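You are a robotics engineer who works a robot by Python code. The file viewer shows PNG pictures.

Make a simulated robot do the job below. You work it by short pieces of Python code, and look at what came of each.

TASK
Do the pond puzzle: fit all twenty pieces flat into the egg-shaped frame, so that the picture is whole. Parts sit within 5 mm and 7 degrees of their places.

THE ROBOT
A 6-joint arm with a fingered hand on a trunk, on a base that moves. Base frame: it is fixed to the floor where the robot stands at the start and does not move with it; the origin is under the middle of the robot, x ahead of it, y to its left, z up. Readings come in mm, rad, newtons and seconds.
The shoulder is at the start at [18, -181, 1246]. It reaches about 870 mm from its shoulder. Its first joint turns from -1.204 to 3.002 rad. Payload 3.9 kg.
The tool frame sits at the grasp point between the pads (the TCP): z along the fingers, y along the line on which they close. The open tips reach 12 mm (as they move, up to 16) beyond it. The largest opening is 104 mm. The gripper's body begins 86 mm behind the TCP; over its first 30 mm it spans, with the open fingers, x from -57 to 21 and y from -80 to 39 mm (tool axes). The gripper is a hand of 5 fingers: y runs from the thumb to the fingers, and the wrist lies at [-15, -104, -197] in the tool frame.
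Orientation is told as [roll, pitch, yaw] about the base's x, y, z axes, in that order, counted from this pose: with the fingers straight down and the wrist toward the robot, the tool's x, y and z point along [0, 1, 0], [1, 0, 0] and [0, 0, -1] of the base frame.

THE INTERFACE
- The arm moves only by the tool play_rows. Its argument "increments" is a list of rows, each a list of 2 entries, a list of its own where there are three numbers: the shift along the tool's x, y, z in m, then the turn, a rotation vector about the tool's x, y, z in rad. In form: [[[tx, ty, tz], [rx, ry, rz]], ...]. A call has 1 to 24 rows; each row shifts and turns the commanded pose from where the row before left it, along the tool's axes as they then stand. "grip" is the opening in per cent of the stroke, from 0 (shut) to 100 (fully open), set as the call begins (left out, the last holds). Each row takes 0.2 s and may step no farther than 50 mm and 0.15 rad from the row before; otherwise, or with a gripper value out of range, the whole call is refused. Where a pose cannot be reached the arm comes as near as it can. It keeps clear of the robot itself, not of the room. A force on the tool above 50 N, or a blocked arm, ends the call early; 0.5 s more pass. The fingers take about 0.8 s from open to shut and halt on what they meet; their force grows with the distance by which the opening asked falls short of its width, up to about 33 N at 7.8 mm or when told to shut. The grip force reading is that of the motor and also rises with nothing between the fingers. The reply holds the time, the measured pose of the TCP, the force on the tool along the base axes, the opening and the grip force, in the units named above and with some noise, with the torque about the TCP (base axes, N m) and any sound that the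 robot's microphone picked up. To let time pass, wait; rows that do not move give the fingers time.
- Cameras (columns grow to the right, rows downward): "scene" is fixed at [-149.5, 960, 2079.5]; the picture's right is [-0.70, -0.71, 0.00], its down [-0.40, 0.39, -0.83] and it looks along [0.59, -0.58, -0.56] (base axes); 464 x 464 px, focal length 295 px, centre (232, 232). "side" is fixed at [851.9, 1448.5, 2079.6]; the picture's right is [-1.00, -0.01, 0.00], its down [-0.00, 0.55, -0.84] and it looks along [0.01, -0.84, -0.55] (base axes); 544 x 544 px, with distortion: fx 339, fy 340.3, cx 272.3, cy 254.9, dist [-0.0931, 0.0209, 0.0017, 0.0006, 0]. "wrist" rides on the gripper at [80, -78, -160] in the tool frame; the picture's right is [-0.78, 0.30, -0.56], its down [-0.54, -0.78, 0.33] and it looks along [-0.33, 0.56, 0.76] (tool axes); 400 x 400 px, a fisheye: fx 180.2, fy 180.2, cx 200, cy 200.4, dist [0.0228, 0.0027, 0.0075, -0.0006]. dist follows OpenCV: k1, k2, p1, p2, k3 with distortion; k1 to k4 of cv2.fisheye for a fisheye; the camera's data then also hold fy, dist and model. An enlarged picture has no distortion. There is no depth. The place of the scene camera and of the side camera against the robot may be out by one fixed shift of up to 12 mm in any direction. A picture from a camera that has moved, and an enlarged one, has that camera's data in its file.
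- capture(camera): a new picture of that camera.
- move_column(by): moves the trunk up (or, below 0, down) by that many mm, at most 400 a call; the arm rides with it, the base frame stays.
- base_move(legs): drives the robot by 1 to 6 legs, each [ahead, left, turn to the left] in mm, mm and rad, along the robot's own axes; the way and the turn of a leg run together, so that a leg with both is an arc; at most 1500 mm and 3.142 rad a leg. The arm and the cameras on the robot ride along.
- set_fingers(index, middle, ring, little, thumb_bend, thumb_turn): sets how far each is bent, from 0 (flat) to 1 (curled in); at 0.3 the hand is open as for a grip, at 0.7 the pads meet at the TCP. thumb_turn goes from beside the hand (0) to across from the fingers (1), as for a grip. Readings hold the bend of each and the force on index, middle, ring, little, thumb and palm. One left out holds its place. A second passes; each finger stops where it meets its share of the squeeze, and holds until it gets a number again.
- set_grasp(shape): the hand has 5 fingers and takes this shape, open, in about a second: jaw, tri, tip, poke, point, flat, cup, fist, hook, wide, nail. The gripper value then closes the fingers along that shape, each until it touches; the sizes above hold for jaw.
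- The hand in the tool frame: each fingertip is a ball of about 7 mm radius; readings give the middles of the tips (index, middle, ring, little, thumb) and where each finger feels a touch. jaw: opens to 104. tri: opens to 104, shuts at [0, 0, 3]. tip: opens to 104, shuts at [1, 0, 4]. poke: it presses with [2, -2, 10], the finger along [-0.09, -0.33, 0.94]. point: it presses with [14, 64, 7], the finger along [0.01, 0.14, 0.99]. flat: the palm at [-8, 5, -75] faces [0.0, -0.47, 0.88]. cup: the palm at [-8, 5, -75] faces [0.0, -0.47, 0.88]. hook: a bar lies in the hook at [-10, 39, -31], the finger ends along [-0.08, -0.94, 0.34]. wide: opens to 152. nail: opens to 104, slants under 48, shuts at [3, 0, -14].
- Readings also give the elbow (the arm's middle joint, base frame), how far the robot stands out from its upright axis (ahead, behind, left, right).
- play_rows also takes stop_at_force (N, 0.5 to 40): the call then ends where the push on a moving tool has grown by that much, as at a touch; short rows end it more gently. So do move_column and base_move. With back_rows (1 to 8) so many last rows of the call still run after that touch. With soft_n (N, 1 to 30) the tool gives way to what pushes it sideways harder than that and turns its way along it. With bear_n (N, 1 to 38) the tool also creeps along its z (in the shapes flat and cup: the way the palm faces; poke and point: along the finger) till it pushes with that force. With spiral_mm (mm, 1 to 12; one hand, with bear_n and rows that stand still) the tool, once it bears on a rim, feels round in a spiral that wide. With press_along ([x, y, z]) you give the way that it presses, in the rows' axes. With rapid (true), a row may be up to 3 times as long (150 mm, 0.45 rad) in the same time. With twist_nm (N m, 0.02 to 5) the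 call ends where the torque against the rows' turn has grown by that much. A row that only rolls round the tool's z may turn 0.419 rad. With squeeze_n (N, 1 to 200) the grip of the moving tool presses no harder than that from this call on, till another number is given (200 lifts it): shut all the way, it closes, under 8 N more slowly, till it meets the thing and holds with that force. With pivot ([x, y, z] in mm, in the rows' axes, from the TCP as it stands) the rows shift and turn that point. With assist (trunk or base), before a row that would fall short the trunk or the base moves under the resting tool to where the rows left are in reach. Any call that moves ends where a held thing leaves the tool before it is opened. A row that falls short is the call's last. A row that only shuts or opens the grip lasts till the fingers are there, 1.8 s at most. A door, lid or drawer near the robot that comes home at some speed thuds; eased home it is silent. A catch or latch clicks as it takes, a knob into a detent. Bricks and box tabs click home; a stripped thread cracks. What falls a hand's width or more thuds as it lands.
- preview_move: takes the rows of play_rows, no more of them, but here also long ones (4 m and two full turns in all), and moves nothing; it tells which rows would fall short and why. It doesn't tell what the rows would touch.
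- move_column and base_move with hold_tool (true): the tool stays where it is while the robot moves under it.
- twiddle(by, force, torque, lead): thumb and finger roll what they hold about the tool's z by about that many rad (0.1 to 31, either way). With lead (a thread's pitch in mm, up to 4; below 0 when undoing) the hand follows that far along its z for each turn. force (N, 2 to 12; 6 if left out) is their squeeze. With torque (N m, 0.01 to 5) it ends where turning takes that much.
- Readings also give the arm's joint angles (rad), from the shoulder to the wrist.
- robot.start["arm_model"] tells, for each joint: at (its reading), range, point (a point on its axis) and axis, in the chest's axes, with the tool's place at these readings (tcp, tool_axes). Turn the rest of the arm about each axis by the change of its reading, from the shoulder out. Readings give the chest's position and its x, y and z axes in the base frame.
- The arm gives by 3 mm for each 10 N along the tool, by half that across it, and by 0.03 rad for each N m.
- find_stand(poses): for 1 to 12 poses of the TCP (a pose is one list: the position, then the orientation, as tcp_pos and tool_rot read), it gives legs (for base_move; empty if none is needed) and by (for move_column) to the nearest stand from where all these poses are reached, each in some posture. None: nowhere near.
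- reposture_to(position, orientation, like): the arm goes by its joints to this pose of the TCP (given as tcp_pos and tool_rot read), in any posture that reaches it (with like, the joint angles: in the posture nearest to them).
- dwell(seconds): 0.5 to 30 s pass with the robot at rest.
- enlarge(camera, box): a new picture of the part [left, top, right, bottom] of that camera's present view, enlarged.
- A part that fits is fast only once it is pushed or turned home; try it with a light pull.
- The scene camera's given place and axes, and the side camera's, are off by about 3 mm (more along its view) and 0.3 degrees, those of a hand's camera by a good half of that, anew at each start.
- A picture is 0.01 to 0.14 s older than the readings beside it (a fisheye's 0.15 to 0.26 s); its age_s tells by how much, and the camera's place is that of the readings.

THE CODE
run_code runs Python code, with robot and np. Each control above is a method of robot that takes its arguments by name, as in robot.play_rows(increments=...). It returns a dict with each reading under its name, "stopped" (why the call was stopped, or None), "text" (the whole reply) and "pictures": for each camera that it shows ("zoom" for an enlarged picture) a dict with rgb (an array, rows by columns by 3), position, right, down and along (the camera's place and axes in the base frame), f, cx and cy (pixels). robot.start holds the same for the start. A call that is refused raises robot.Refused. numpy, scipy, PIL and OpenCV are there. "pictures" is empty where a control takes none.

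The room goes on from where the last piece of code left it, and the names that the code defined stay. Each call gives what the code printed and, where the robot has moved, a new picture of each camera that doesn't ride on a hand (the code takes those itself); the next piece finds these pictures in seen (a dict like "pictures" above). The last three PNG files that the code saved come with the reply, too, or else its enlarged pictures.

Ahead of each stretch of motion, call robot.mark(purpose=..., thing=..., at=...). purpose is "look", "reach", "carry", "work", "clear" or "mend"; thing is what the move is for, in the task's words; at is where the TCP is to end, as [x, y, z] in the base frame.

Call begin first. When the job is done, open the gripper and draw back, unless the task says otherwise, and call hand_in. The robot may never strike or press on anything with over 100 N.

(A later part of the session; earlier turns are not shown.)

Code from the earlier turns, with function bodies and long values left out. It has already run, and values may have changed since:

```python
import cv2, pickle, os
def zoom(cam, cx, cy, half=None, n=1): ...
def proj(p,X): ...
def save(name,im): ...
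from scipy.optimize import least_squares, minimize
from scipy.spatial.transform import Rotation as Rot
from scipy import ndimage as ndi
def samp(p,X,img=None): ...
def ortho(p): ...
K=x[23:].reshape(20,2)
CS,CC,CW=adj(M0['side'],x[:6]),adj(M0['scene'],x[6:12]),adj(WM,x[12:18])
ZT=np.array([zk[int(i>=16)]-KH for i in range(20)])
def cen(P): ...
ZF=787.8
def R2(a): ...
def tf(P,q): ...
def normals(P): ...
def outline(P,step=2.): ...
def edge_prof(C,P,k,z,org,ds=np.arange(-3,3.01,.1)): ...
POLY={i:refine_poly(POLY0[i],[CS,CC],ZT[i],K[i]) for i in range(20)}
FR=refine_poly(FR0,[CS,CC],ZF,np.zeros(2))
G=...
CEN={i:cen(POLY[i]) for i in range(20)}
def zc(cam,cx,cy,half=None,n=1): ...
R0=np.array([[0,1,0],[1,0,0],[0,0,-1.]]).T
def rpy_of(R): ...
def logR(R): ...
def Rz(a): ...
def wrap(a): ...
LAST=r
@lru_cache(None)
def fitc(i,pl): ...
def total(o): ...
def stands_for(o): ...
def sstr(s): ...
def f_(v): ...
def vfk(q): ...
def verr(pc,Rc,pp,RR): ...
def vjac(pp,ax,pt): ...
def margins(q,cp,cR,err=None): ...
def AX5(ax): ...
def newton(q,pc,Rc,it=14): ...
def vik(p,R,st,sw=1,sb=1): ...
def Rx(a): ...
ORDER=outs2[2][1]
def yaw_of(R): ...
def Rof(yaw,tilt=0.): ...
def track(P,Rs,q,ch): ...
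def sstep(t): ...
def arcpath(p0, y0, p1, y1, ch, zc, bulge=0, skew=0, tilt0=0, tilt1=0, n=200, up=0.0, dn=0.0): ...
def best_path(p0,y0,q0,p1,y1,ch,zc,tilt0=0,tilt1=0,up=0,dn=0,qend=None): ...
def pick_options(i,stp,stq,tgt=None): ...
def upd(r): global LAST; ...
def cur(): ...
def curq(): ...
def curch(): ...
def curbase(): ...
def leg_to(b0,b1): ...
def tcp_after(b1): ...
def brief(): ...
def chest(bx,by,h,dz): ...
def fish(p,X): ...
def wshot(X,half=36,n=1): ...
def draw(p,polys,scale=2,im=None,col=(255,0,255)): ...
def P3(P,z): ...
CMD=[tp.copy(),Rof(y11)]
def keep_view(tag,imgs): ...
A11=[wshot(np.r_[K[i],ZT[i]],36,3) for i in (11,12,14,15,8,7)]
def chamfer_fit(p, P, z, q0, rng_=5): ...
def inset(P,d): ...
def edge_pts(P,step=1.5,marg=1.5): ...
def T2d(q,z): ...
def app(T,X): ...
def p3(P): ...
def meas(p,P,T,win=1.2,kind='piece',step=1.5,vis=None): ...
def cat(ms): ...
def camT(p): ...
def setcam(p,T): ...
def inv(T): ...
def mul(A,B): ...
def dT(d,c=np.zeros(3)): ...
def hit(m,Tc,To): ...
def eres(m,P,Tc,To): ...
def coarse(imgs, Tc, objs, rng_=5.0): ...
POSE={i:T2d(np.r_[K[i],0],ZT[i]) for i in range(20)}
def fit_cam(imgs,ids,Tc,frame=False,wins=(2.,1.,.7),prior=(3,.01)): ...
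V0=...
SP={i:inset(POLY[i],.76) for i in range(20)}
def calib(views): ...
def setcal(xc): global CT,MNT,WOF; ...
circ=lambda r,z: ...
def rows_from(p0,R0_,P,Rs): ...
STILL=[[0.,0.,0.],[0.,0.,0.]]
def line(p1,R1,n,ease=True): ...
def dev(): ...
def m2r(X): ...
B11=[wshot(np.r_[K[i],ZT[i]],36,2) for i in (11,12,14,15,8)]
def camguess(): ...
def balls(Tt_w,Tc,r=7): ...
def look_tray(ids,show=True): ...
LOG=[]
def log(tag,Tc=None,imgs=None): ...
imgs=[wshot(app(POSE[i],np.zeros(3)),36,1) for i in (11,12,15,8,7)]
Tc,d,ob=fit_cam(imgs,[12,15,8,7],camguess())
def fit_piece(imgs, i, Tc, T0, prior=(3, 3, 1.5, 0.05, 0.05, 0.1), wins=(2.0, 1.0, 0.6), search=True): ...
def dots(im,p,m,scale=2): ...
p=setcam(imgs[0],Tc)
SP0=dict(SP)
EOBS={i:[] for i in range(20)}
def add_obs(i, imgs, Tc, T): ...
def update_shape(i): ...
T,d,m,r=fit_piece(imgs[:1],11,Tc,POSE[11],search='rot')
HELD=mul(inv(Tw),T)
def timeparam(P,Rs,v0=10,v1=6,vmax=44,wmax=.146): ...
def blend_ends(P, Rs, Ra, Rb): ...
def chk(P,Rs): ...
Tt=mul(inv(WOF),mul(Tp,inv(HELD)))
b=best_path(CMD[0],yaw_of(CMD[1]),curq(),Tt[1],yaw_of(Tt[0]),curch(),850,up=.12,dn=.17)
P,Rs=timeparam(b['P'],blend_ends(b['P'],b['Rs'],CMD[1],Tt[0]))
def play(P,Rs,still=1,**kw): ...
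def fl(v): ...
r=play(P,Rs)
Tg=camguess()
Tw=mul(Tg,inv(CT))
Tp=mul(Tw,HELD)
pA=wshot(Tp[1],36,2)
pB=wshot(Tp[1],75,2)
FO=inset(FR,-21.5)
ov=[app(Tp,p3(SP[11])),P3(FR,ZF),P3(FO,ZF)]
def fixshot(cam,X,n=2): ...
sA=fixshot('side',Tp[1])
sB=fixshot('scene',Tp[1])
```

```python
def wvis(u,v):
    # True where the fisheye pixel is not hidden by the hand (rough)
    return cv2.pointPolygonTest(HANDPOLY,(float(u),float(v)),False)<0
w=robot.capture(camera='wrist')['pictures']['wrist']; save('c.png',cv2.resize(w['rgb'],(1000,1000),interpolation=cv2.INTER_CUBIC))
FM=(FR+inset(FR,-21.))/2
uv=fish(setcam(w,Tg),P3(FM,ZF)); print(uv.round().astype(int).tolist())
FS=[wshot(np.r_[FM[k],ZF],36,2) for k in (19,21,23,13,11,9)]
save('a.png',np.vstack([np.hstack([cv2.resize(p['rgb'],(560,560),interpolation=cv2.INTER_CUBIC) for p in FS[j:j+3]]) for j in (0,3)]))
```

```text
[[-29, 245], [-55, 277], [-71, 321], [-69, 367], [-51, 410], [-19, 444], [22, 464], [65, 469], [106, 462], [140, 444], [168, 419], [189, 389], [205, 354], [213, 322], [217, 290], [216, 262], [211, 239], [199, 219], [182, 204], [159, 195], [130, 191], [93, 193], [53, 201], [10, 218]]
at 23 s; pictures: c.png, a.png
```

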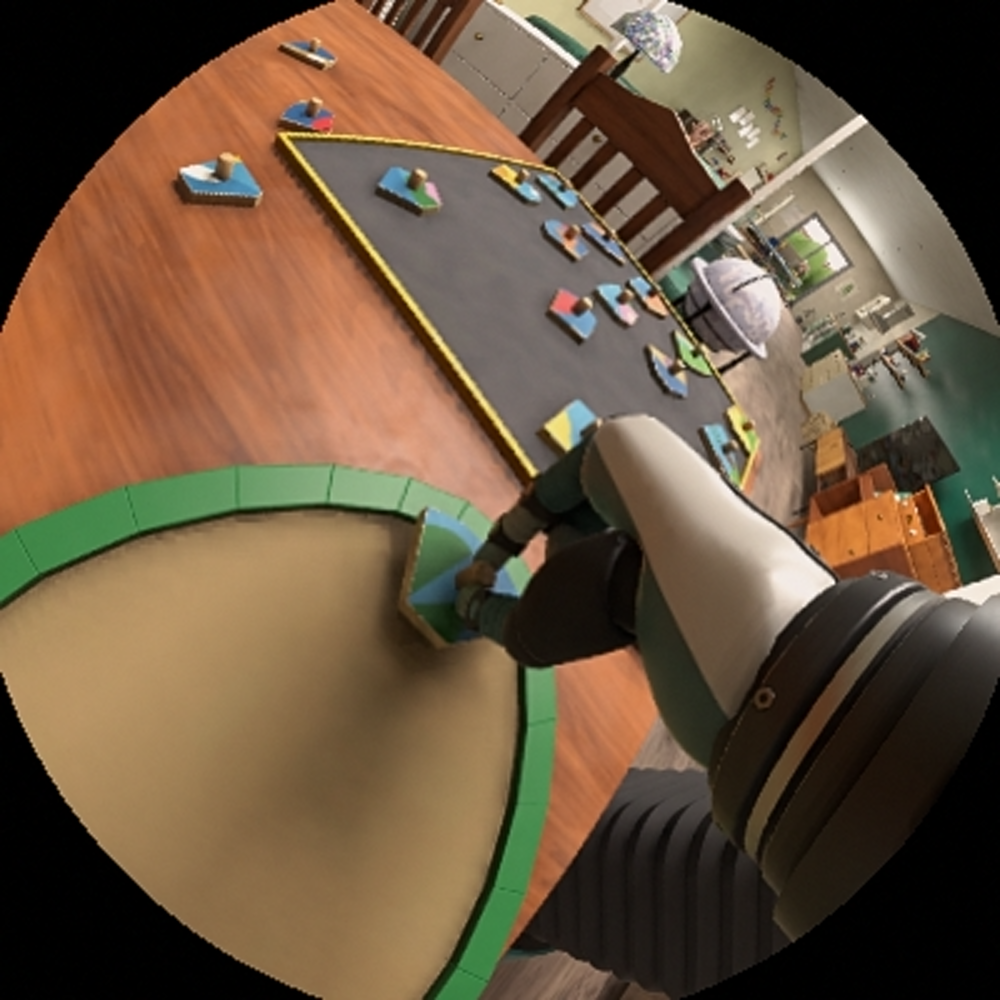

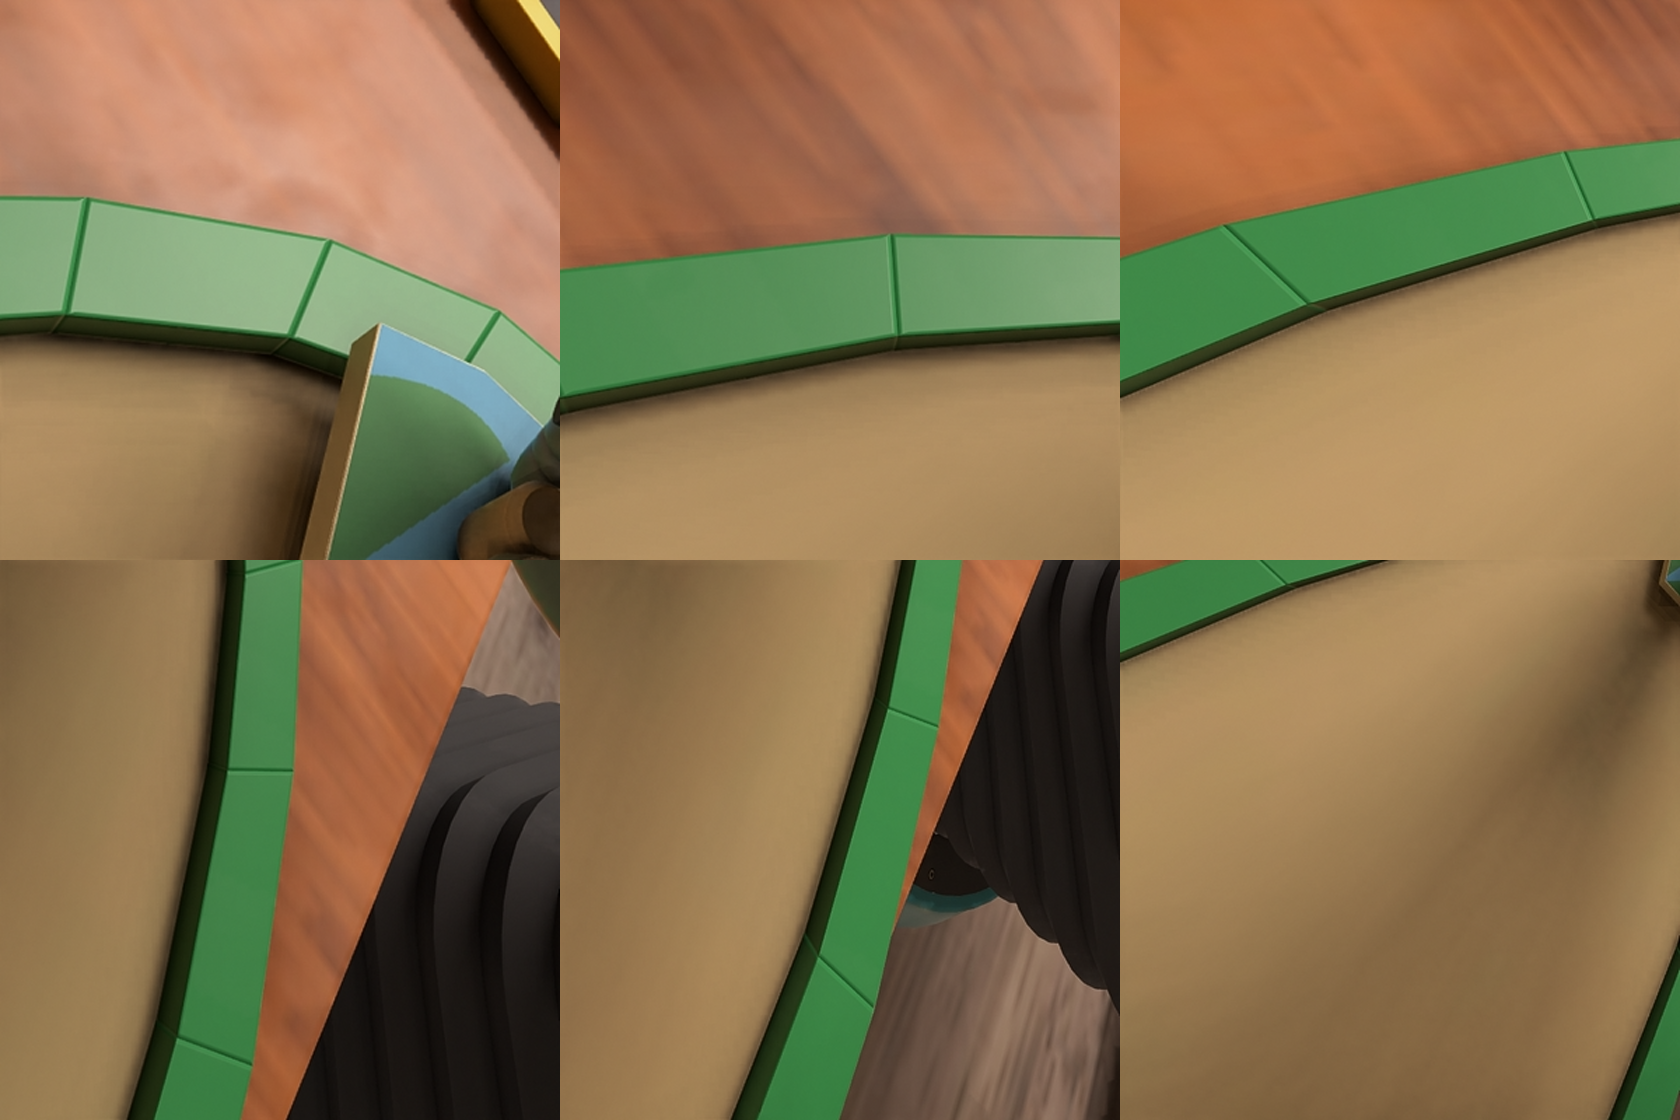

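```python
def egg(v):
    cx,cy,ang,a,b,e,ph=v[:7]; t=ph+np.arange(24)*2*np.pi/24
    return np.c_[a*np.cos(t),b*np.sin(t)*(1+e*np.cos(t))]@R2(ang).T+[cx,cy]
best=None
for k in range(24):
    s=least_squares(lambda v:(egg(v)-FR).ravel(),[440,530,-np.pi/2,163,118,-.15,k*np.pi/12])
    if best is None or s.cost<best.cost: best=s
print(best.x,best.x[6]/(np.pi/12),np.abs(best.fun).max(),np.std(best.fun)); print((egg(best.x)-FR).T)
def gfeat(pr): return pr[...,1]-.35*(pr[...,0]+pr[...,2])
def meas_line(p,A,B,z,kind,win,step=2.,marg=2.5,vis=None):
    # A,B: arrays of segment ends; normal is to the right of A->B. kind: +1 green on the normal side, -1 green behind, 0 dark seam
    pts=[];ks=[]
    for k,(a,b) in enumerate(zip(A,B)):
        L=np.linalg.norm(b-a); t=np.linspace(marg,L-marg,max(2,int((L-2*marg)/step)+1))/L; pts.append(a+t[:,None]*(b-a)); ks+=[k]*len(t)
    pts=np.vstack(pts); ks=np.array(ks); d_=(B-A)/np.linalg.norm(B-A,axis=1,keepdims=True); Tn=d_[ks]; N=np.c_[Tn[:,1],-Tn[:,0]]
    X0=P3(pts,z); uv=proj(p,X0); h,w=p['rgb'].shape[:2]
    ok=(uv>8).all(1)&(uv[:,0]<w-9)&(uv[:,1]<h-9)&((X0-p['position'])@p['along']>30)
    if vis is not None and ok.any(): ok&=vis(p,X0)
    if ok.sum()<2: return None
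    pts,ks,Tn,N=pts[ok],ks[ok],Tn[ok],N[ok]; ds=np.arange(-win-2,win+2.01,.08)
    X=pts[:,None,None,:]+ds[None,None,:,None]*N[:,None,None,:]+np.array([-.7,0,.7])[None,:,None,None]*Tn[:,None,None,:]
    pr=samp(p,np.concatenate([X,np.full(X.shape[:-1]+(1,),z)],-1)).mean(1)
    if kind: g=kind*ndi.gaussian_filter1d(gfeat(pr),2,axis=1,order=1)/.08; thr=14
    else: g=ndi.gaussian_filter1d(pr.sum(-1),4,axis=1,order=2)/.08**2; thr=14
    gg=g.copy(); gg[:,np.abs(ds)>win]=-1e9; j=gg.argmax(1); r_=np.arange(len(j)); gm=g[r_,j]
    den=g[r_,j-1]-2*gm+g[r_,j+1]; d=ds[j]+.08*.5*(g[r_,j-1]-g[r_,j+1])/np.where(den<-1e-6,den,-1e9)
    isg=lambda c:(c[:,1]>c[:,0]*1.12)&(c[:,1]>c[:,2]*1.15)&(c[:,1]>45)
    good=(gm>thr)&(np.abs(ds[j])<win-.09)
    if kind>=0: good&=isg(pr[r_,j+20])
    if kind<=0: good&=isg(pr[r_,j-20])
    if good.sum()<2: return None
    Y=P3(pts+d[:,None]*N,z)[good]; D=(Y-p['position'])@camT(p)[0]; D/=D[:,2:]
    return dict(D=D,k=ks[good],d=d[good],g=gm[good])
def lres(m,A,B,z,Tc,Tf=None):
    To=(np.eye(3),np.array([0,0,z])); To=To if Tf is None else mul(Tf,To)
    d_=(B-A)/np.linalg.norm(B-A,axis=1,keepdims=True); N=np.c_[d_[:,1],-d_[:,0]]
    return np.sum((hit(m,Tc,To)-A[m['k']])*N[m['k']],1)
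def flines(I,O): return [(I,np.roll(I,-1,0),ZF-.5,1),(O,np.roll(O,-1,0),ZF-.5,-1),(I,O,ZF-.2,0)]
I=FR.copy(); O=inset(FR,-21.3)
for win in (2.,1.2):
    obs=[(C,[meas_line(C,A,B,z,kd,win) for A,B,z,kd in flines(I,O)]) for C in (CS,CC)]
    def f(v):
        I_=v[:48].reshape(24,2); O_=v[48:96].reshape(24,2); r=[]
        for n,(C,ms) in enumerate(obs):
            Tf=dT(np.r_[v[96:98]*(2*n-1),0,0,0,v[98]*(2*n-1)],np.r_[cen(FR),0])
            for m,(A,B,z,kd) in zip(ms,flines(I_,O_)): r.append(lres(m,A,B,z,camT(C),Tf))
        return np.concatenate(r)
    s=least_squares(f,np.r_[I.ravel(),O.ravel(),0,0,0],loss='cauchy',f_scale=.25); I=s.x[:48].reshape(24,2); O=s.x[48:96].reshape(24,2); print(np.median(np.abs(s.fun)),s.x[96:],[[len(m['k']) for m in ms] for C,ms in obs])
print('width',np.sum((O-I)*normals(I),1)); print('vs FR',np.sum((I-FR)*normals(I),1))
s=least_squares(lambda v:(egg(v)-I).ravel(),best.x); print(s.x,s.x[6]/(np.pi/12),np.std(s.fun)); print((egg(s.x)-I).T)
```

```text
[447.38 523.04  -1.41 165.75 118.53  -0.2    1.83] 7.002313699103722 1.9085116761095264 0.604438455811146
[[ 0.28 -0.9   0.04  0.24  0.13  0.15 -0.04  0.09  0.06  0.02  0.11  0.   -0.82  0.17 -0.11  0.    1.    0.01 -0.7   0.06  0.   -0.18  0.24  0.13]
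 [-1.86  1.29 -0.07 -0.2  -0.21 -0.11 -0.21 -0.11  0.15 -0.12 -0.54 -0.26  1.82  0.15  0.17 -0.11 -0.62 -0.63 -0.84  0.02  0.17  0.1   1.91  0.11]]
0.06984494858980461 [ 0.15  0.08 -0.  ] [[358, 394, 139], [402, 407, 139]]
0.08119682796143207 [ 0.17  0.07 -0.  ] [[357, 469, 201], [400, 470, 203]]
width [22.41 23.13 23.09 22.15 21.37 21.04 21.36 21.92 22.26 21.99 21.67 21.   20.27 19.43 19.54 20.15 21.22 21.31 19.59 18.52 18.67 19.11 20.36 21.53]
vs FR [-0.34 -0.1  -0.19 -0.09 -0.31 -0.26 -0.22 -0.06  0.05  0.07  0.13  0.05 -0.12  0.05  0.06  0.18  0.45  0.21  0.14  0.16  0.05  0.05  0.13  0.01]
[447.39 522.92  -1.41 165.64 118.62  -0.2    1.83] 7.001186514660291 0.1670631076715404
[[ 0.06 -0.34  0.15 -0.1   0.03 -0.02  0.06  0.16  0.03  0.01  0.02 -0.19 -0.19  0.16  0.03 -0.01  0.12  0.02 -0.09 -0.02 -0.02 -0.16  0.08  0.22]
 [-0.05  0.68 -0.03 -0.18 -0.13 -0.14 -0.09 -0.08 -0.11  0.14 -0.07  0.    0.34  0.12  0.07  0.07 -0.14 -0.43 -0.13  0.09  0.04  0.03 -0.01  0.02]]
at 23 s; pictures: none, as the robot has not moved
```

```python
PH0=7*np.pi/12
def eggs(v): return egg(np.r_[v[:6],PH0]),egg(np.r_[v[:3],v[6:9],PH0])
def f(v):
    I_,O_=eggs(v); r=[]
    for n,(C,ms) in enumerate(obs):
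        Tf=dT(np.r_[v[9:11]*(2*n-1),0,0,0,v[11]*(2*n-1)],np.r_[cen(FR),0])
        for m,(A,B,z,kd) in zip(ms,flines(I_,O_)): r.append(lres(m,A,B,z,camT(C),Tf))
    return np.concatenate(r)
s=least_squares(f,np.r_[s.x[:6],187,139,-.2,0,0,0],loss='cauchy',f_scale=.25); EV=s.x[:9].copy(); print(np.round(s.x,4).tolist(),np.median(np.abs(s.fun)))
FI0,FO0=eggs(EV); print((FO0-O).T)
HANDPOLY=np.array([(186,246),(183,232),(194,212),(212,190),(238,166),(262,163),(335,230),(400,225),(400,400),(310,400),(280,310),(255,270),(210,272),(198,258)],np.float32)
def wvis(p,X):
    uv=fish(p,X); return np.array([cv2.pointPolygonTest(HANDPOLY,(float(u),float(v)),False)<0 for u,v in uv])&(np.hypot(uv[:,0]-200,uv[:,1]-200)<205)
def cover(X,Tc,half=38,maxn=14,lim=150):
    # enlarged wrist pictures that cover the world points X
    w=setcam({'position':0},Tc); uv=fish(w,X); ok=wvis(w,X)&(np.abs(uv-200).max(1)<195)&(np.hypot(*(uv-200).T)<lim+half*.6); uv=uv[ok]; out=[]
    while len(uv)>2 and len(out)<maxn:
        cnt=(np.abs(uv[:,None]-uv[None]).max(-1)<half-7).sum(1); c=uv[cnt.argmax()]; c=np.clip(c,half,400-half); m=np.abs(uv-c).max(1)<half-5
        if m.sum()<2: break
        p=zoom('wrist',round(c[0]),round(c[1]),half,1); ortho(p); out.append(p); uv=uv[~m]
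    return out
def rimpts(): return P3(outline((FI0+FO0)/2,8.)[0],ZF)
FS=cover(rimpts(),Tg); print(len(FS))
Tc=Tg; c=Tg[1]+Tg[0][:,2]*200; d0=np.zeros(8)
for win in (4.,2.,1.,.7):
    I_,O_=inset(FI0,-d0[6]),inset(FO0,d0[7])
    ms=[cat([meas_line(setcam(p,Tc),A,B,z,kd,win,vis=wvis) for p in FS]) for A,B,z,kd in flines(I_,O_)]
    def f(d):
        T=mul(dT(d[:6],c),Tg)
        return np.concatenate([lres(m,A,B,z,T)/.3 for m,(A,B,z,kd) in zip(ms,flines(inset(FI0,-d[6]),inset(FO0,d[7])))]+[d[:3]/10,d[3:6]/.02])
    s=least_squares(f,d0,loss='cauchy',f_scale=win/1.5,x_scale=[1,1,1,.005,.005,.005,1,1]); d0=s.x; Tc=mul(dT(d0[:6],c),Tg)
    print(win,d0[:3],np.degrees(d0[3:6]),d0[6:],[len(m['k']) for m in ms],np.median(np.abs(s.fun))*.3)
ov=[P3(I_,ZF-.5),P3(O_,ZF-.5),P3(I_,ZF-8)]
save('a.png',np.vstack([np.hstack([draw(setcam(p,Tc),ov,2) for p in FS[j:j+2]]) for j in (0,2)]))
```

```text
[447.3612, 522.9587, -1.412, 165.7155, 118.5819, -0.1989, 187.0172, 140.0002, -0.2013, 0.1792, 0.0689, -0.0001] 0.0918739843465688
[[-0.01  0.19 -0.02 -0.01 -0.02 -0.01 -0.05  0.03 -0.   -0.13  0.14 -0.03  0.12 -0.07 -0.01  0.03  0.01  0.01  0.03  0.02  0.05  0.06 -0.03  0.  ]
 [ 0.06 -0.19 -0.05 -0.13 -0.03  0.   -0.   -0.03  0.05  0.    0.14  0.01 -0.03 -0.03  0.01  0.    0.02  0.06  0.05 -0.26 -0.14 -0.   -0.01  0.11]]
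5
4.0 [1.31 0.35 0.63] [ 0.16 -0.1  -0.01] [-0.08 -0.18] [183, 212, 86] 0.034852559899356095
2.0 [1.31 0.35 0.62] [ 0.16 -0.09 -0.01] [-0.09 -0.18] [185, 216, 86] 0.036411084106870106
1.0 [1.31 0.35 0.6 ] [ 0.16 -0.1  -0.01] [-0.09 -0.16] [185, 216, 86] 0.03596485668495908
0.7 [1.3  0.34 0.59] [ 0.17 -0.1  -0.01] [-0.1  -0.16] [185, 216, 86] 0.035028428373254705
at 23 s; pictures: a.png
```

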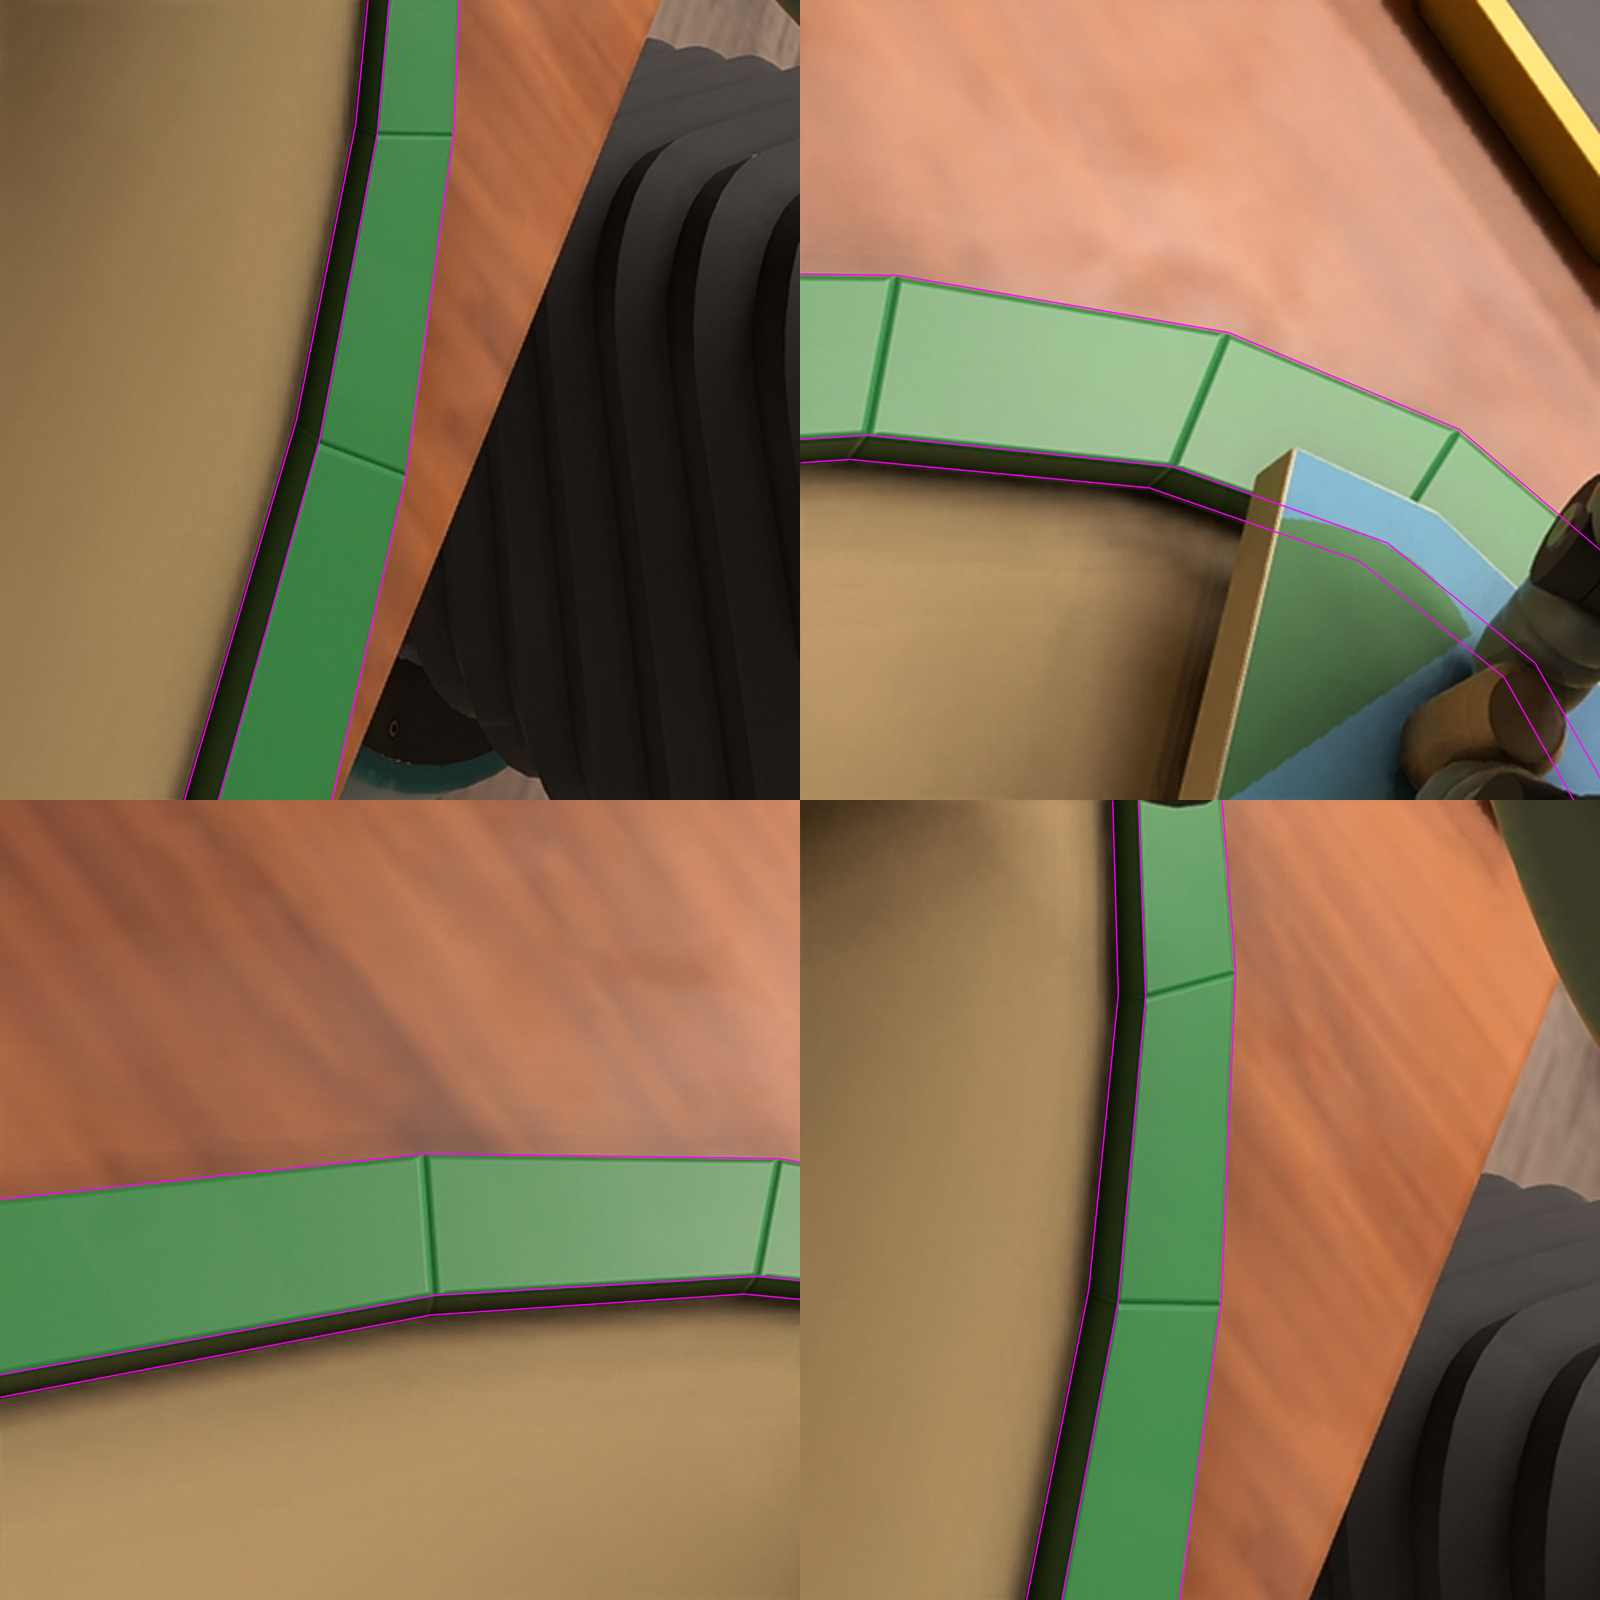

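```python
FI=inset(FI0,.1); FO=inset(FO0,-.16)
TC_HOV=Tc
WOOD=np.array([1,.84,.58])
def meas(p,P,T,win=1.2,kind='piece',step=1.5,vis=None):
    pts,ks=edge_pts(P,step); N=normals(P)[ks]; Tn=np.c_[-N[:,1],N[:,0]]
    X0=app(T,p3(pts)); uv=proj(p,X0); h,w=p['rgb'].shape[:2]
    ok=(uv>12).all(1)&(uv[:,0]<w-13)&(uv[:,1]<h-13)&((X0-p['position'])@p['along']>30)
    if vis is not None and ok.any(): ok&=vis(p,X0)
    if ok.sum()<3: return None
    pts,ks,N,Tn=pts[ok],ks[ok],N[ok],Tn[ok]; ds=np.arange(-win-1.3,win+1.31,.06)
    X=pts[:,None,None,:]+ds[None,None,:,None]*N[:,None,None,:]+np.array([-.5,0,.5])[None,:,None,None]*Tn[:,None,None,:]
    pr=samp(p,app(T,np.concatenate([X,np.zeros(X.shape[:-1]+(1,))],-1))).mean(1); r_=np.arange(len(pts))
    c0=pr[:,:8].mean(1); chn=(c0/WOOD).argmin(1)
    f=pr[r_,:,chn]; g=ndi.gaussian_filter1d(f,2,axis=1,order=1)/.06
    gg=g.copy(); gg[:,np.abs(ds)>win]=0
    # first strong rise from the inside
    pk=(gg>=np.roll(gg,1,1))&(gg>np.roll(gg,-1,1))&(gg>.45*gg.max(1,keepdims=True)); j=np.clip(pk.argmax(1),14,len(ds)-8); gm=g[r_,j]
    den=g[r_,j-1]-2*gm+g[r_,j+1]; d=ds[j]+.06*.5*(g[r_,j-1]-g[r_,j+1])/np.where(den<-1e-6,den,-1e9)
    ins=pr[r_,j-13]; out=pr[r_,j+5]; e=ins/WOOD
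    good=pk.any(1)&(gm>10+.12*ins.max(1))&(np.abs(d)<win-.07)&(e.min(1)<.8*e.max(1))&(ins.max(1)>22)
    good&=np.abs(ins-c0).max(1)<12+.15*c0.max(1)
    if good.sum()<3: return None
    Y=app(T,p3(pts+d[:,None]*N))[good]; D=(Y-p['position'])@camT(p)[0]; D/=D[:,2:]
    return dict(D=D,k=ks[good],d=d[good],g=gm[good],pts=pts[good])
# wall silhouettes in the tray views
rows=[]
for imgs_,Tc_,ids in ((A11,V0[2]['Tc'],(11,12,14,15,8,7)),(B11,LOG[0]['Tc'],(11,12,14,15,8))):
    for p,i in zip(imgs_,ids):
        p=setcam(p,Tc_); m=meas(p,SP[i],POSE[i],.7,step=1.,vis=wvis)
        if m is None: continue
        for k in range(len(SP[i])):
            if (m['k']==k).sum()<10: continue
            d0=np.median(m['d'][m['k']==k]); n=normals(SP[i])[k]; mid=(SP[i][k]+SP[i][(k+1)%len(SP[i])])/2+K[i]
            tanv=(Tc_[1][:2]-mid)@n/(Tc_[1][2]-ZT[i])
            t,ds,pr=edge_prof(p,SP[i],k,ZT[i],K[i],np.arange(-2,9,.05)); pr=np.median(pr[len(t)//4:len(t)*3//4],0)
            g=-ndi.gaussian_filter1d(pr[:,0],2,order=1); ex=.6+max(tanv,0)*8.2; g[np.abs(ds-ex-d0)>.9]=0
            rows.append((i,k,tanv,ds[g.argmax()]-d0,g.max()))
rows=np.array(rows); print(rows[np.argsort(rows[:,2])])
m=(rows[:,2]>.1)&(rows[:,4]>2); print(np.polyfit(rows[m,2],rows[m,3],1))
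```

```text
[[15.    5.   -0.88  0.61 11.16]
 [ 7.    4.   -0.75  0.74  3.97]
 [15.    5.   -0.75  0.67 10.03]
 [ 7.    5.   -0.73  0.77  3.92]
 [11.    1.   -0.57  0.49  5.95]
 [11.    0.   -0.55  0.58  5.76]
 [12.    0.   -0.54  0.47  5.55]
 [11.    1.   -0.49  0.5   6.09]
 [11.    2.   -0.46  0.5   8.92]
 [12.    0.   -0.46  0.55  5.96]
 [11.    2.   -0.39  0.59  9.15]
 [12.    5.   -0.22  0.51 11.74]
 [ 8.    5.   -0.21  0.66 16.82]
 [12.    5.   -0.19  0.54 11.4 ]
 [ 8.    5.   -0.18  0.54 14.22]
 [ 7.    2.   -0.08  0.51 15.48]
 [12.    1.   -0.08  0.43 18.86]
 [12.    1.   -0.07  0.47 17.02]
 [11.    5.   -0.03  1.24  0.67]
 [11.    5.   -0.02  0.56 14.74]
 [ 8.    2.    0.    0.62 18.57]
 [ 8.    2.    0.01  0.64 17.13]
 [12.    2.    0.01  0.51 19.46]
 [12.    2.    0.01  0.53 17.22]
 [ 8.    0.    0.03  0.57 13.74]
 [ 8.    0.    0.04  0.49 13.67]
 [12.    3.    0.07  0.54  8.65]
 [ 7.    6.    0.08  0.6  12.36]
 [12.    3.    0.08  0.54  9.69]
 [ 8.    1.    0.16  1.05  2.54]
 [12.    4.    0.18  2.12  4.77]
 [ 8.    1.    0.2   1.85  1.77]
 [12.    4.    0.21  2.38  5.11]
 [14.    0.    0.22  2.38  0.95]
 [15.    1.    0.23  2.58  2.92]
 [14.    0.    0.26  2.73  1.37]
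 [11.    3.    0.26  2.84  2.12]
 [15.    1.    0.27  2.99  4.89]
 [11.    4.    0.3   3.34  8.03]
 [11.    3.    0.31  3.3   2.41]
 [11.    4.    0.35  3.74  8.92]
 [ 7.    0.    0.44  3.61  0.63]
 [15.    3.    0.46  4.82  2.74]
 [ 7.    1.    0.49  4.36  0.82]
 [15.    2.    0.52  5.37  4.3 ]
 [14.    2.    0.54  5.44  4.89]
 [15.    3.    0.55  5.57  3.4 ]
 [15.    2.    0.62  6.18  5.21]]
[9.92 0.17]
at 23 s; pictures: none, as the robot has not moved
```

```python
def fit_piece(imgs,i,Tc,T0,prior=(3,3,1.,.05,.05,.1),wins=(1.6,1.,.6),search=True,vis=wvis):
    T=T0; c=app(T0,np.r_[CEN[i],0]); prior=np.array(prior,float); d0=np.zeros(6)
    if search:
        best=None
        for a in np.radians(np.arange(-12,12.1,1.5)) if search=='rot' else [0.]:
            Ta=mul(dT(np.r_[0,0,0,0,0,a],c),T0); sh=coarse2(imgs,Tc,SP[i],Ta,5.)
            if best is None or sh[1]>best[0]: best=(sh[1],np.r_[sh[0],0,0,a])
        d0=best[1]; T=mul(dT(d0,c),T0)
    for win in wins:
        m=cat([meas(setcam(p,Tc),SP[i],T,win,step=1.,vis=vis) for p in imgs])
        f=lambda d:np.r_[eres(m,SP[i],Tc,mul(dT(d,c),T0))/.4,d/prior*.5]
        s=least_squares(f,d0,loss='cauchy',f_scale=win*.6,x_scale=[1,1,1,.02,.02,.02]); d0=s.x; T=mul(dT(d0,c),T0)
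    r=eres(m,SP[i],Tc,T)
    return T,d0,m,r
def coarse2(imgs,Tc,P,T,rng_):
    sh=np.arange(-rng_,rng_+.01,.33); SX,SY=np.meshgrid(sh,sh,indexing='ij'); sc=np.zeros(SX.shape); o=np.stack([SX,SY,0*SX],-1)[:,:,None,:]
    pts,ks=edge_pts(P,3.); N=normals(P)[ks]; A=app(T,p3(pts-.5*N)); B=app(T,p3(pts+.3*N))
    for p in imgs:
        p=setcam(p,Tc); e=p['rgb']/WOOD; f=cv2.GaussianBlur(np.log(e.min(-1)+15).astype(np.float32),(0,0),1.); h,w=f.shape
        uv=proj(p,A); ok=(uv>0).all(1)&(uv<w).all(1)&wvis(p,A)
        if ok.sum()<4: continue
        a=proj(p,A[ok]+o); b=proj(p,B[ok]+o)
        fa=ndi.map_coordinates(f,[a[...,1],a[...,0]],order=1,mode='nearest'); fb=ndi.map_coordinates(f,[b[...,1],b[...,0]],order=1,mode='nearest')
        sc+=np.clip(fb-fa,-.1,.35).sum(-1)
    k=np.unravel_index(sc.argmax(),sc.shape); return np.array([SX[k],SY[k],0]),sc.max()
Tc=TC_HOV; log('hover place',Tc,FS); Tw=mul(Tc,inv(CT)); print('vis',Tw[1],'cmd',CMD[0])
for pz in (.3,1,5):
    T,d,m,r=fit_piece([pA],11,Tc,mul(Tw,HELD),prior=(3,3,pz,.05,.05,.1),search='rot'); print(d[:3],np.degrees(d[3:]),len(r),np.median(np.abs(r)),T[1],np.degrees(logR(T[0]@Rz(-G[11][2]))))
T,d,m,r=fit_piece([pA],11,Tc,mul(Tw,HELD),search='rot')
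p=setcam(pA,Tc); ov=[app(T,p3(SP[11])),P3(FI,ZF-.5),P3(FO,ZF-.5)]
im1=dots(draw(p,ov+balls(Tw,Tc),2),p,m)
sA=fixshot('side',T[1],4); u,v=(proj(sA,T[1])*5).astype(int)
save('a.png',np.hstack([im1,draw(sA,ov,5)[v-400:v+400,u-400:u+400]]))
```

```text
vis [470.26 387.6  814.62] cmd [468.95 384.86 815.07]
[ 1.03  0.73 -0.16] [ 0.57 -0.65 -3.89] 107 0.009194751945595048 [473.33 389.06 803.09] [ 0.79 -0.82 -3.95]
[ 1.03  0.7  -0.22] [ 0.53 -0.69 -3.87] 107 0.00972203212710765 [473.32 389.03 803.03] [ 0.75 -0.86 -3.93]
[ 1.03  0.69 -0.23] [ 0.53 -0.69 -3.87] 107 0.009700198408528315 [473.32 389.02 803.02] [ 0.75 -0.86 -3.93]
at 23 s; pictures: a.png
```

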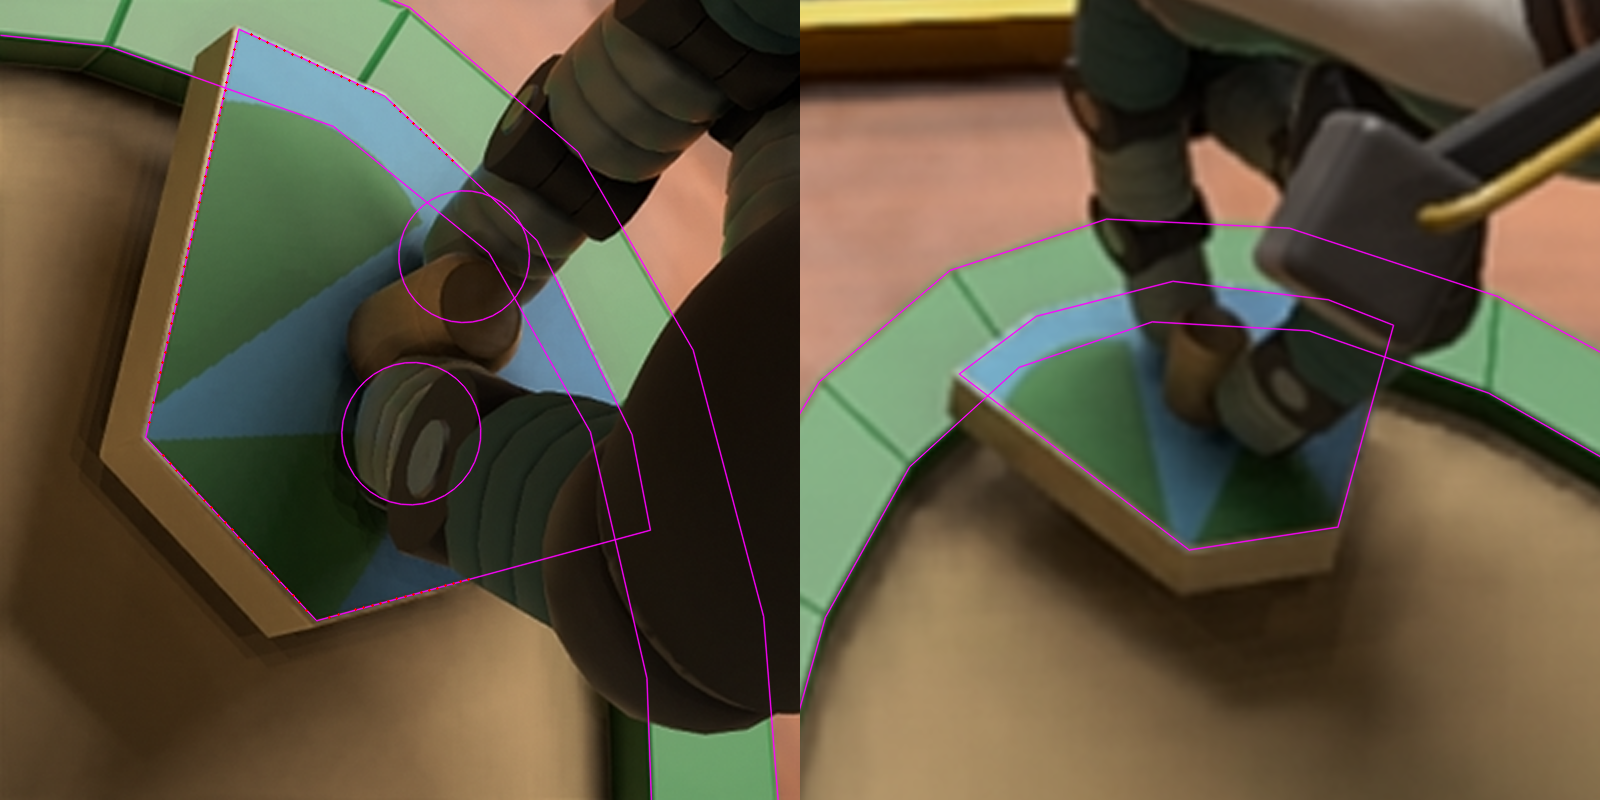

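```python
from scipy.optimize import linprog
import scipy.sparse as sps
for imgs_,Tc_,ids in ((A11,V0[2]['Tc'],(11,12,14,15,8,7)),(B11,LOG[0]['Tc'],(11,12,14,15,8))):
    for p,i in zip(imgs_,ids):
        if i in (14,8,7,12,15) and not (i==14 and imgs_ is B11): add_obs(i,[p],Tc_,POSE[i])
for i in (14,8,7,12,15): update_shape(i); print(i,np.abs(SP[i]-SP0[i]).max().round(2))
def PHY(i): return inset(SP[i],-.5)
def pairs_of(G):
    out=[]; W={i:tf(PHY(i),G[i]) for i in G}
    for i in G:
        for j in G:
            if j<=i or np.linalg.norm(G[i][:2]-G[j][:2])>110: continue
            cand=[]
            for a,b in ((i,j),(j,i)):
                n=normals(W[a]); D=W[b]@n.T-np.sum(n*W[a],1); L=np.linalg.norm(np.roll(W[a],-1,0)-W[a],axis=1); k=(D.min(0)).argmax(); cand.append((D[:,k].min(),a,b,k,np.where(D[:,k]<D[:,k].min()+2.5)[0]))
            s_,a,b,k,vs=max(cand,key=lambda c:c[0])
            if s_<4.5: out+=[(a,k,b,v) for v in vs]
        n=normals(FI); D=np.sum(n*FI,1)-W[i]@n.T
        out+=[(-1,k,i,v) for v,k in zip(*np.where(D<3.))]
    return out
def gap_lin(c,Q,PH):
    # gap and its gradient w.r.t. poses of a and b
    a,k,b,v=c; X=tf(PH[b][v],Q[b])
    if a<0: n=-normals(FI)[k]; A=FI[k]; ga=None
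    else:
        n=R2(Q[a][2])@normals(PH[a])[k]; A=tf(PH[a][k],Q[a]); ra=X-Q[a][:2]; ga=-np.r_[n,ra[0]*n[1]-ra[1]*n[0]]
    rb=X-Q[b][:2]; return n@(X-A),ga,np.r_[n,rb[0]*n[1]-rb[1]*n[0]]
def refit_layout():
    global G,CON
    PH={i:PHY(i) for i in range(20)}; POLY_=dict(POLY)
    outs_={i:outline(PH[i]) for i in PH}; cs=[]
    for i in G:
        pts,ns=outs_[i]; X=tf(pts,G[i]); Nn=ns@R2(G[i][2]).T
        for j in list(G)+[-1]:
            if j==i: continue
            B=FI if j<0 else tf(PH[j],G[j]); nB=normals(B); D=X@nB.T-np.sum(nB*B,1); k=D.argmax(1); d=D.max(1)
            m=(np.abs(d)<3.)&(np.sum(Nn*nB[k],1)*(1 if j<0 else -1)>.992)
            if m.sum()>=2: cs.append((i,j,np.where(m)[0],k[m]))
    def f(x,free):
        q=x[:60].reshape(20,3); r=[]
        for i,j,m,k in cs:
            X=tf(outs_[i][0][m],q[i]); B=FI if j<0 else tf(PH[j],q[j]); d=np.sum((X-B[k])*normals(B)[k],1); r.append((-d-(x[61] if free else x[60]/2))*1.4 if j<0 else d-x[60])
        return np.concatenate(r)
    for free in (True,False):
        s=least_squares(f,np.r_[np.array([G[i] for i in range(20)]).ravel(),1,.5],args=(free,),loss='soft_l1',f_scale=.2); print('gaps',s.x[60:],np.std(s.fun).round(3))
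    G={i:s.x[3*i:3*i+3] for i in range(20)}; CON=pairs_of(G)
refit_layout(); print(len(CON))
PLACED={}
def plan_lp(order,gmin=.3,dmax=2.6,emax=2.2,show=True):
    PH={i:PHY(i) for i in range(20)}; Q={i:(PLACED[i] if i in PLACED else G[i]) for i in range(20)}
    todo=[i for i in order if i not in PLACED]; ix={i:n for n,i in enumerate(todo)}; W=16; nv=W*len(todo)+len(CON)
    # per piece: final 0:3, drop 3:6, clearance parts 6:10, |final| 10:13, |drop-final| 13:16
    A=[];b=[]; sc=np.array([1,1,1/30.])
    def row(d,ub): A.append(d); b.append(ub)
    for n,c in enumerate(CON):
        a,k,p_,v=c
        if a not in ix and p_ not in ix: continue
        g,ga,gb=gap_lin(c,Q,PH); terms=[(a,ga),(p_,gb)]; terms=[(i,gr*sc) for i,gr in terms if i in ix]
        d={W*len(todo)+n:-1}
        for i,gr in terms:
            for t in range(3): d[W*ix[i]+t]=-gr[t]
        row(d,g-gmin)
        last=max(terms,key=lambda t:ix[t[0]])[0]; d={W*ix[last]+6+t:1 for t in range(4)}
        for i,gr in terms:
            for t in range(3): d[W*ix[i]+t+(3 if i==last else 0)]=-gr[t]
        row(d,g)
    cost=np.zeros(nv); bounds=[]
    for i in todo:
        o=W*ix[i]
        for t in range(3):
            for s_ in (1,-1): row({o+t:s_,o+10+t:-1},0); row({o+3+t:s_,o+t:-s_,o+13+t:-1},0)
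        cost[o+6:o+10]=[-10,-4,-1.8,-.7]; cost[o+10:o+13]=[.04,.04,.1]; cost[o+13:o+16]=[.06,.06,.3]
        bounds+=[(-dmax,dmax)]*2+[(-1.3,1.3)]+[(None,None)]*3+[(-5,.8),(0,.4),(0,.4),(0,.4)]+[(0,None)]*3+[(0,emax)]*2+[(0,.7)]
    cost[W*len(todo):]=30; bounds+=[(0,None)]*len(CON)
    M=sps.lil_matrix((len(A),nv))
    for r_,d in enumerate(A):
        for k,v in d.items(): M[r_,k]=v
    s=linprog(cost,A_ub=M.tocsr(),b_ub=b,bounds=bounds,method='highs'); out={}
    for i in todo:
        o=W*ix[i]; out[i]=dict(fin=G[i]+s.x[o:o+3]*sc,drop=G[i]+s.x[o+3:o+6]*sc,c=s.x[o+6:o+10].sum())
    if show: print('clearances',{i:round(float(out[i]['c']),2) for i in todo},'slack',s.x[W*len(todo):].max().round(2))
    return out
LP=plan_lp(ORDER)
for i in ORDER: print(i,(LP[i]['fin']-G[i])*[1,1,57.3],(LP[i]['drop']-LP[i]['fin'])*[1,1,57.3])
```

```text
14 0.07
8 0.58
7 0.3
12 0.79
15 0.27
gaps [1.3  0.13] 0.135
gaps [1.08 1.97] 0.137
169
clearances {11: 2.0, 7: 1.69, 12: 1.99, 15: 2.0, 4: 2.0, 3: 2.0, 9: 1.6, 0: 1.79, 1: 1.95, 17: 1.72, 16: 2.0, 14: 1.58, 5: 2.0, 2: 1.13, 6: 1.22, 8: 0.86, 10: 2.0, 18: 1.99, 13: 1.2, 19: 1.05} slack 0.0
11 [-0.08 -0.18 -0.33] [-0.12  2.2   0.  ]
7 [-0.29 -0.82 -0.51] [-0.53  2.2   0.4 ]
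12 [ 0.    0.   -0.52] [-0.21  2.2  -0.06]
15 [ 0.   -0.1  -0.17] [-1.55  0.91  0.  ]
4 [-0.19 -0.78  0.19] [-1.59  1.63  0.  ]
3 [-0.07  0.3  -0.29] [-2.2   0.14  0.  ]
9 [-0.37 -0.93 -0.2 ] [-2.2  -0.2   0.73]
0 [-0.07  0.13 -0.35] [-0.92 -2.2   1.14]
1 [ 0.31 -0.57 -0.37] [ 0.67 -2.2   0.  ]
17 [ 0.   -0.21  0.46] [0.33 2.2  0.  ]
16 [ 0.36 -0.18 -0.96] [ 2.19 -2.2   0.  ]
14 [ 0.82 -1.51 -0.08] [-1.17 -2.2   0.  ]
5 [ 0.49 -0.65 -0.01] [-2.02 -1.43  0.  ]
2 [ 0.5   0.52 -0.36] [ 0.   -0.83  0.  ]
6 [0.81 0.9  0.17] [-0.42 -2.2   0.  ]
8 [-0.02  0.86  0.79] [ 0.89 -0.39  0.  ]
10 [-0.95 -0.03  0.05] [2.2  0.   0.27]
18 [0.06 0.12 0.02] [ 1.97 -2.2   0.  ]
13 [-0.2  -0.96 -0.63] [0.05 1.16 0.  ]
19 [-0.24 -0.79 -0.53] [0. 0. 0.]
at 23 s; pictures: none, as the robot has not moved
```

```python
ZP=789.6
def fit_frame(imgs,Tg,wins=(4.,1.5,.7),ids=()):
    Tc=Tg; c=Tg[1]+Tg[0][:,2]*200; d0=np.zeros(6); LN=flines(FI,FO)
    for win in wins:
        ms=[cat([meas_line(setcam(p,Tc),A,B,z,kd,win,vis=VIS) for p in imgs]) for A,B,z,kd in LN]
        def f(d):
            T=mul(dT(d,c),Tg)
            return np.concatenate([lres(m,A,B,z,T)/.3 for m,(A,B,z,kd) in zip(ms,LN) if m is not None]+[d[:3]/4,d[3:6]/.008])
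        s=least_squares(f,d0,loss='cauchy',f_scale=win/1.5,x_scale=[1,1,1,.005,.005,.005]); d0=s.x; Tc=mul(dT(d0,c),Tg)
    return Tc,d0,[0 if m is None else len(m['k']) for m in ms],np.median(np.abs(s.fun))*.3
VIS=wvis
def pose2(T): return np.array([T[1][0],T[1][1],np.arctan2(T[0][1,0]-T[0][0,1],T[0][0,0]+T[0][1,1])])
def tilt_of(T): return np.degrees(T[0][:2,2])
def err2(T,q): e=pose2(T)-q; e[2]=np.degrees(wrap(e[2])); return e
def gaps_of(i,q):
    PH={j:PHY(j) for j in list(PLACED)+[i]}; Q=dict(PLACED); Q[i]=q; out={}
    for c in CON:
        a,k,b,v=c
        if i in (a,b) and (a<0 or a in Q) and b in Q:
            o=a if b==i else b; out[o]=min(out.get(o,9),round(float(gap_lin(c,Q,PH)[0]),2))
    return out
def look_place(i,tag,search=True,prior=(3,3,1.,.05,.05,.1),pic=True):
    global HELD,TC,TPC,IMGS,PIMG
    Tg=camguess(); Tp=mul(mul(Tg,inv(CT)),HELD); PIMG=wshot(Tp[1],38,2)
    IMGS=cover(rimpts(),Tg); TC,d,n,rs=fit_frame(IMGS,Tg); Tw=mul(TC,inv(CT))
    TPC,d2,m,r=fit_piece([PIMG],i,TC,mul(Tw,HELD),prior=prior,search=search); HELD=mul(inv(Tw),TPC); log(tag,TC,[PIMG])
    print(f'[{tag}] cam fit',d[:3],n,round(rs,3),'| tool vis-cmd',Tw[1]-CMD[0],np.round(logR(Tw[0]@CMD[1].T)*1000,1),'read-cmd',dev()[:3])
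    print('   slip',d2[:3],np.degrees(d2[3:]),len(r),len(set(m['k'])),np.median(np.abs(r)).round(3),'| z',(TPC[1][2]-ZP).round(2),'tilt',tilt_of(TPC),'vs drop',err2(TPC,LP[i]['drop']),'vs fin',err2(TPC,LP[i]['fin']),'gaps',gaps_of(i,pose2(TPC)))
    if pic:
        p=setcam(PIMG,TC); ov=[app(TPC,p3(SP[i])),P3(FI,ZF-.5)]+[app(T2d(q,ZP),p3(SP[j])) for j,q in PLACED.items()]
        save('a.png',dots(draw(p,ov,2),p,m))
def cmd_for(Tgoal):
    # commanded tool pose that takes the held piece from where it is seen to Tgoal
    Tw=mul(TC,inv(CT)); D=mul(inv(Tw),mul(Tgoal,inv(HELD))); return mul((CMD[1],CMD[0]),D)
def move_piece(Ts,ns,**kw):
    goals=[cmd_for(T) for T in Ts]; P=[];Rs=[]; p0,R0_=CMD
    for (R,p),n in zip(goals,ns):
        w=logR(R0_.T@R)
        for a in np.arange(1,n+1)/n: P.append(p0+a*(p-p0)); Rs.append(R0_@Rot.from_rotvec(w*a).as_matrix())
        p0,R0_=p,R
    return play(np.array(P),np.array(Rs),**kw)
TC=TC_HOV; TPC=T; HELD=mul(inv(Tw),T); i=11
robot.mark(purpose='carry',thing='puzzle piece with the lily pad (11)',at=fl(CMD[0]-[0,0,13]))
r=move_piece([T2d(LP[i]['drop'],ZP+10.5),T2d(LP[i]['drop'],ZP+.6)],[2,3],stop_at_force=2.5); brief()
look_place(11,'down')
```

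```text
t 25.0 tcp [466.1, 383.5, 803.0] rot [-0.021, -0.042, -0.979] F [0.0, 0.5, 0.5] open 6.9 gf 10.3 ff [10.1, 0.0, 0.0, 0.0, 10.3, 0.0] base [-152.9, 205.2, 0.906] q [0.733, 0.058, 0.0, 0.56, -0.613, -1.524, 1.943]
[down] cam fit [ 1.34  1.05 -0.6 ] [187, 205, 93] 0.029 | tool vis-cmd [ 0.9   3.58 -0.67] [ 5.3 -2.7 -0.6] read-cmd [-1.55  0.44  0.69]
   slip [ 0.02 -0.17 -0.27] [ 0.18 -0.14 -0.01] 107 5 0.008 | z 0.13 tilt [-0.15 -0.27] vs drop [-0.42  0.64  0.18] vs fin [-0.54  2.84  0.18] gaps {-1: 2.57}
at 25 s; pictures: scene, side, a.png
```

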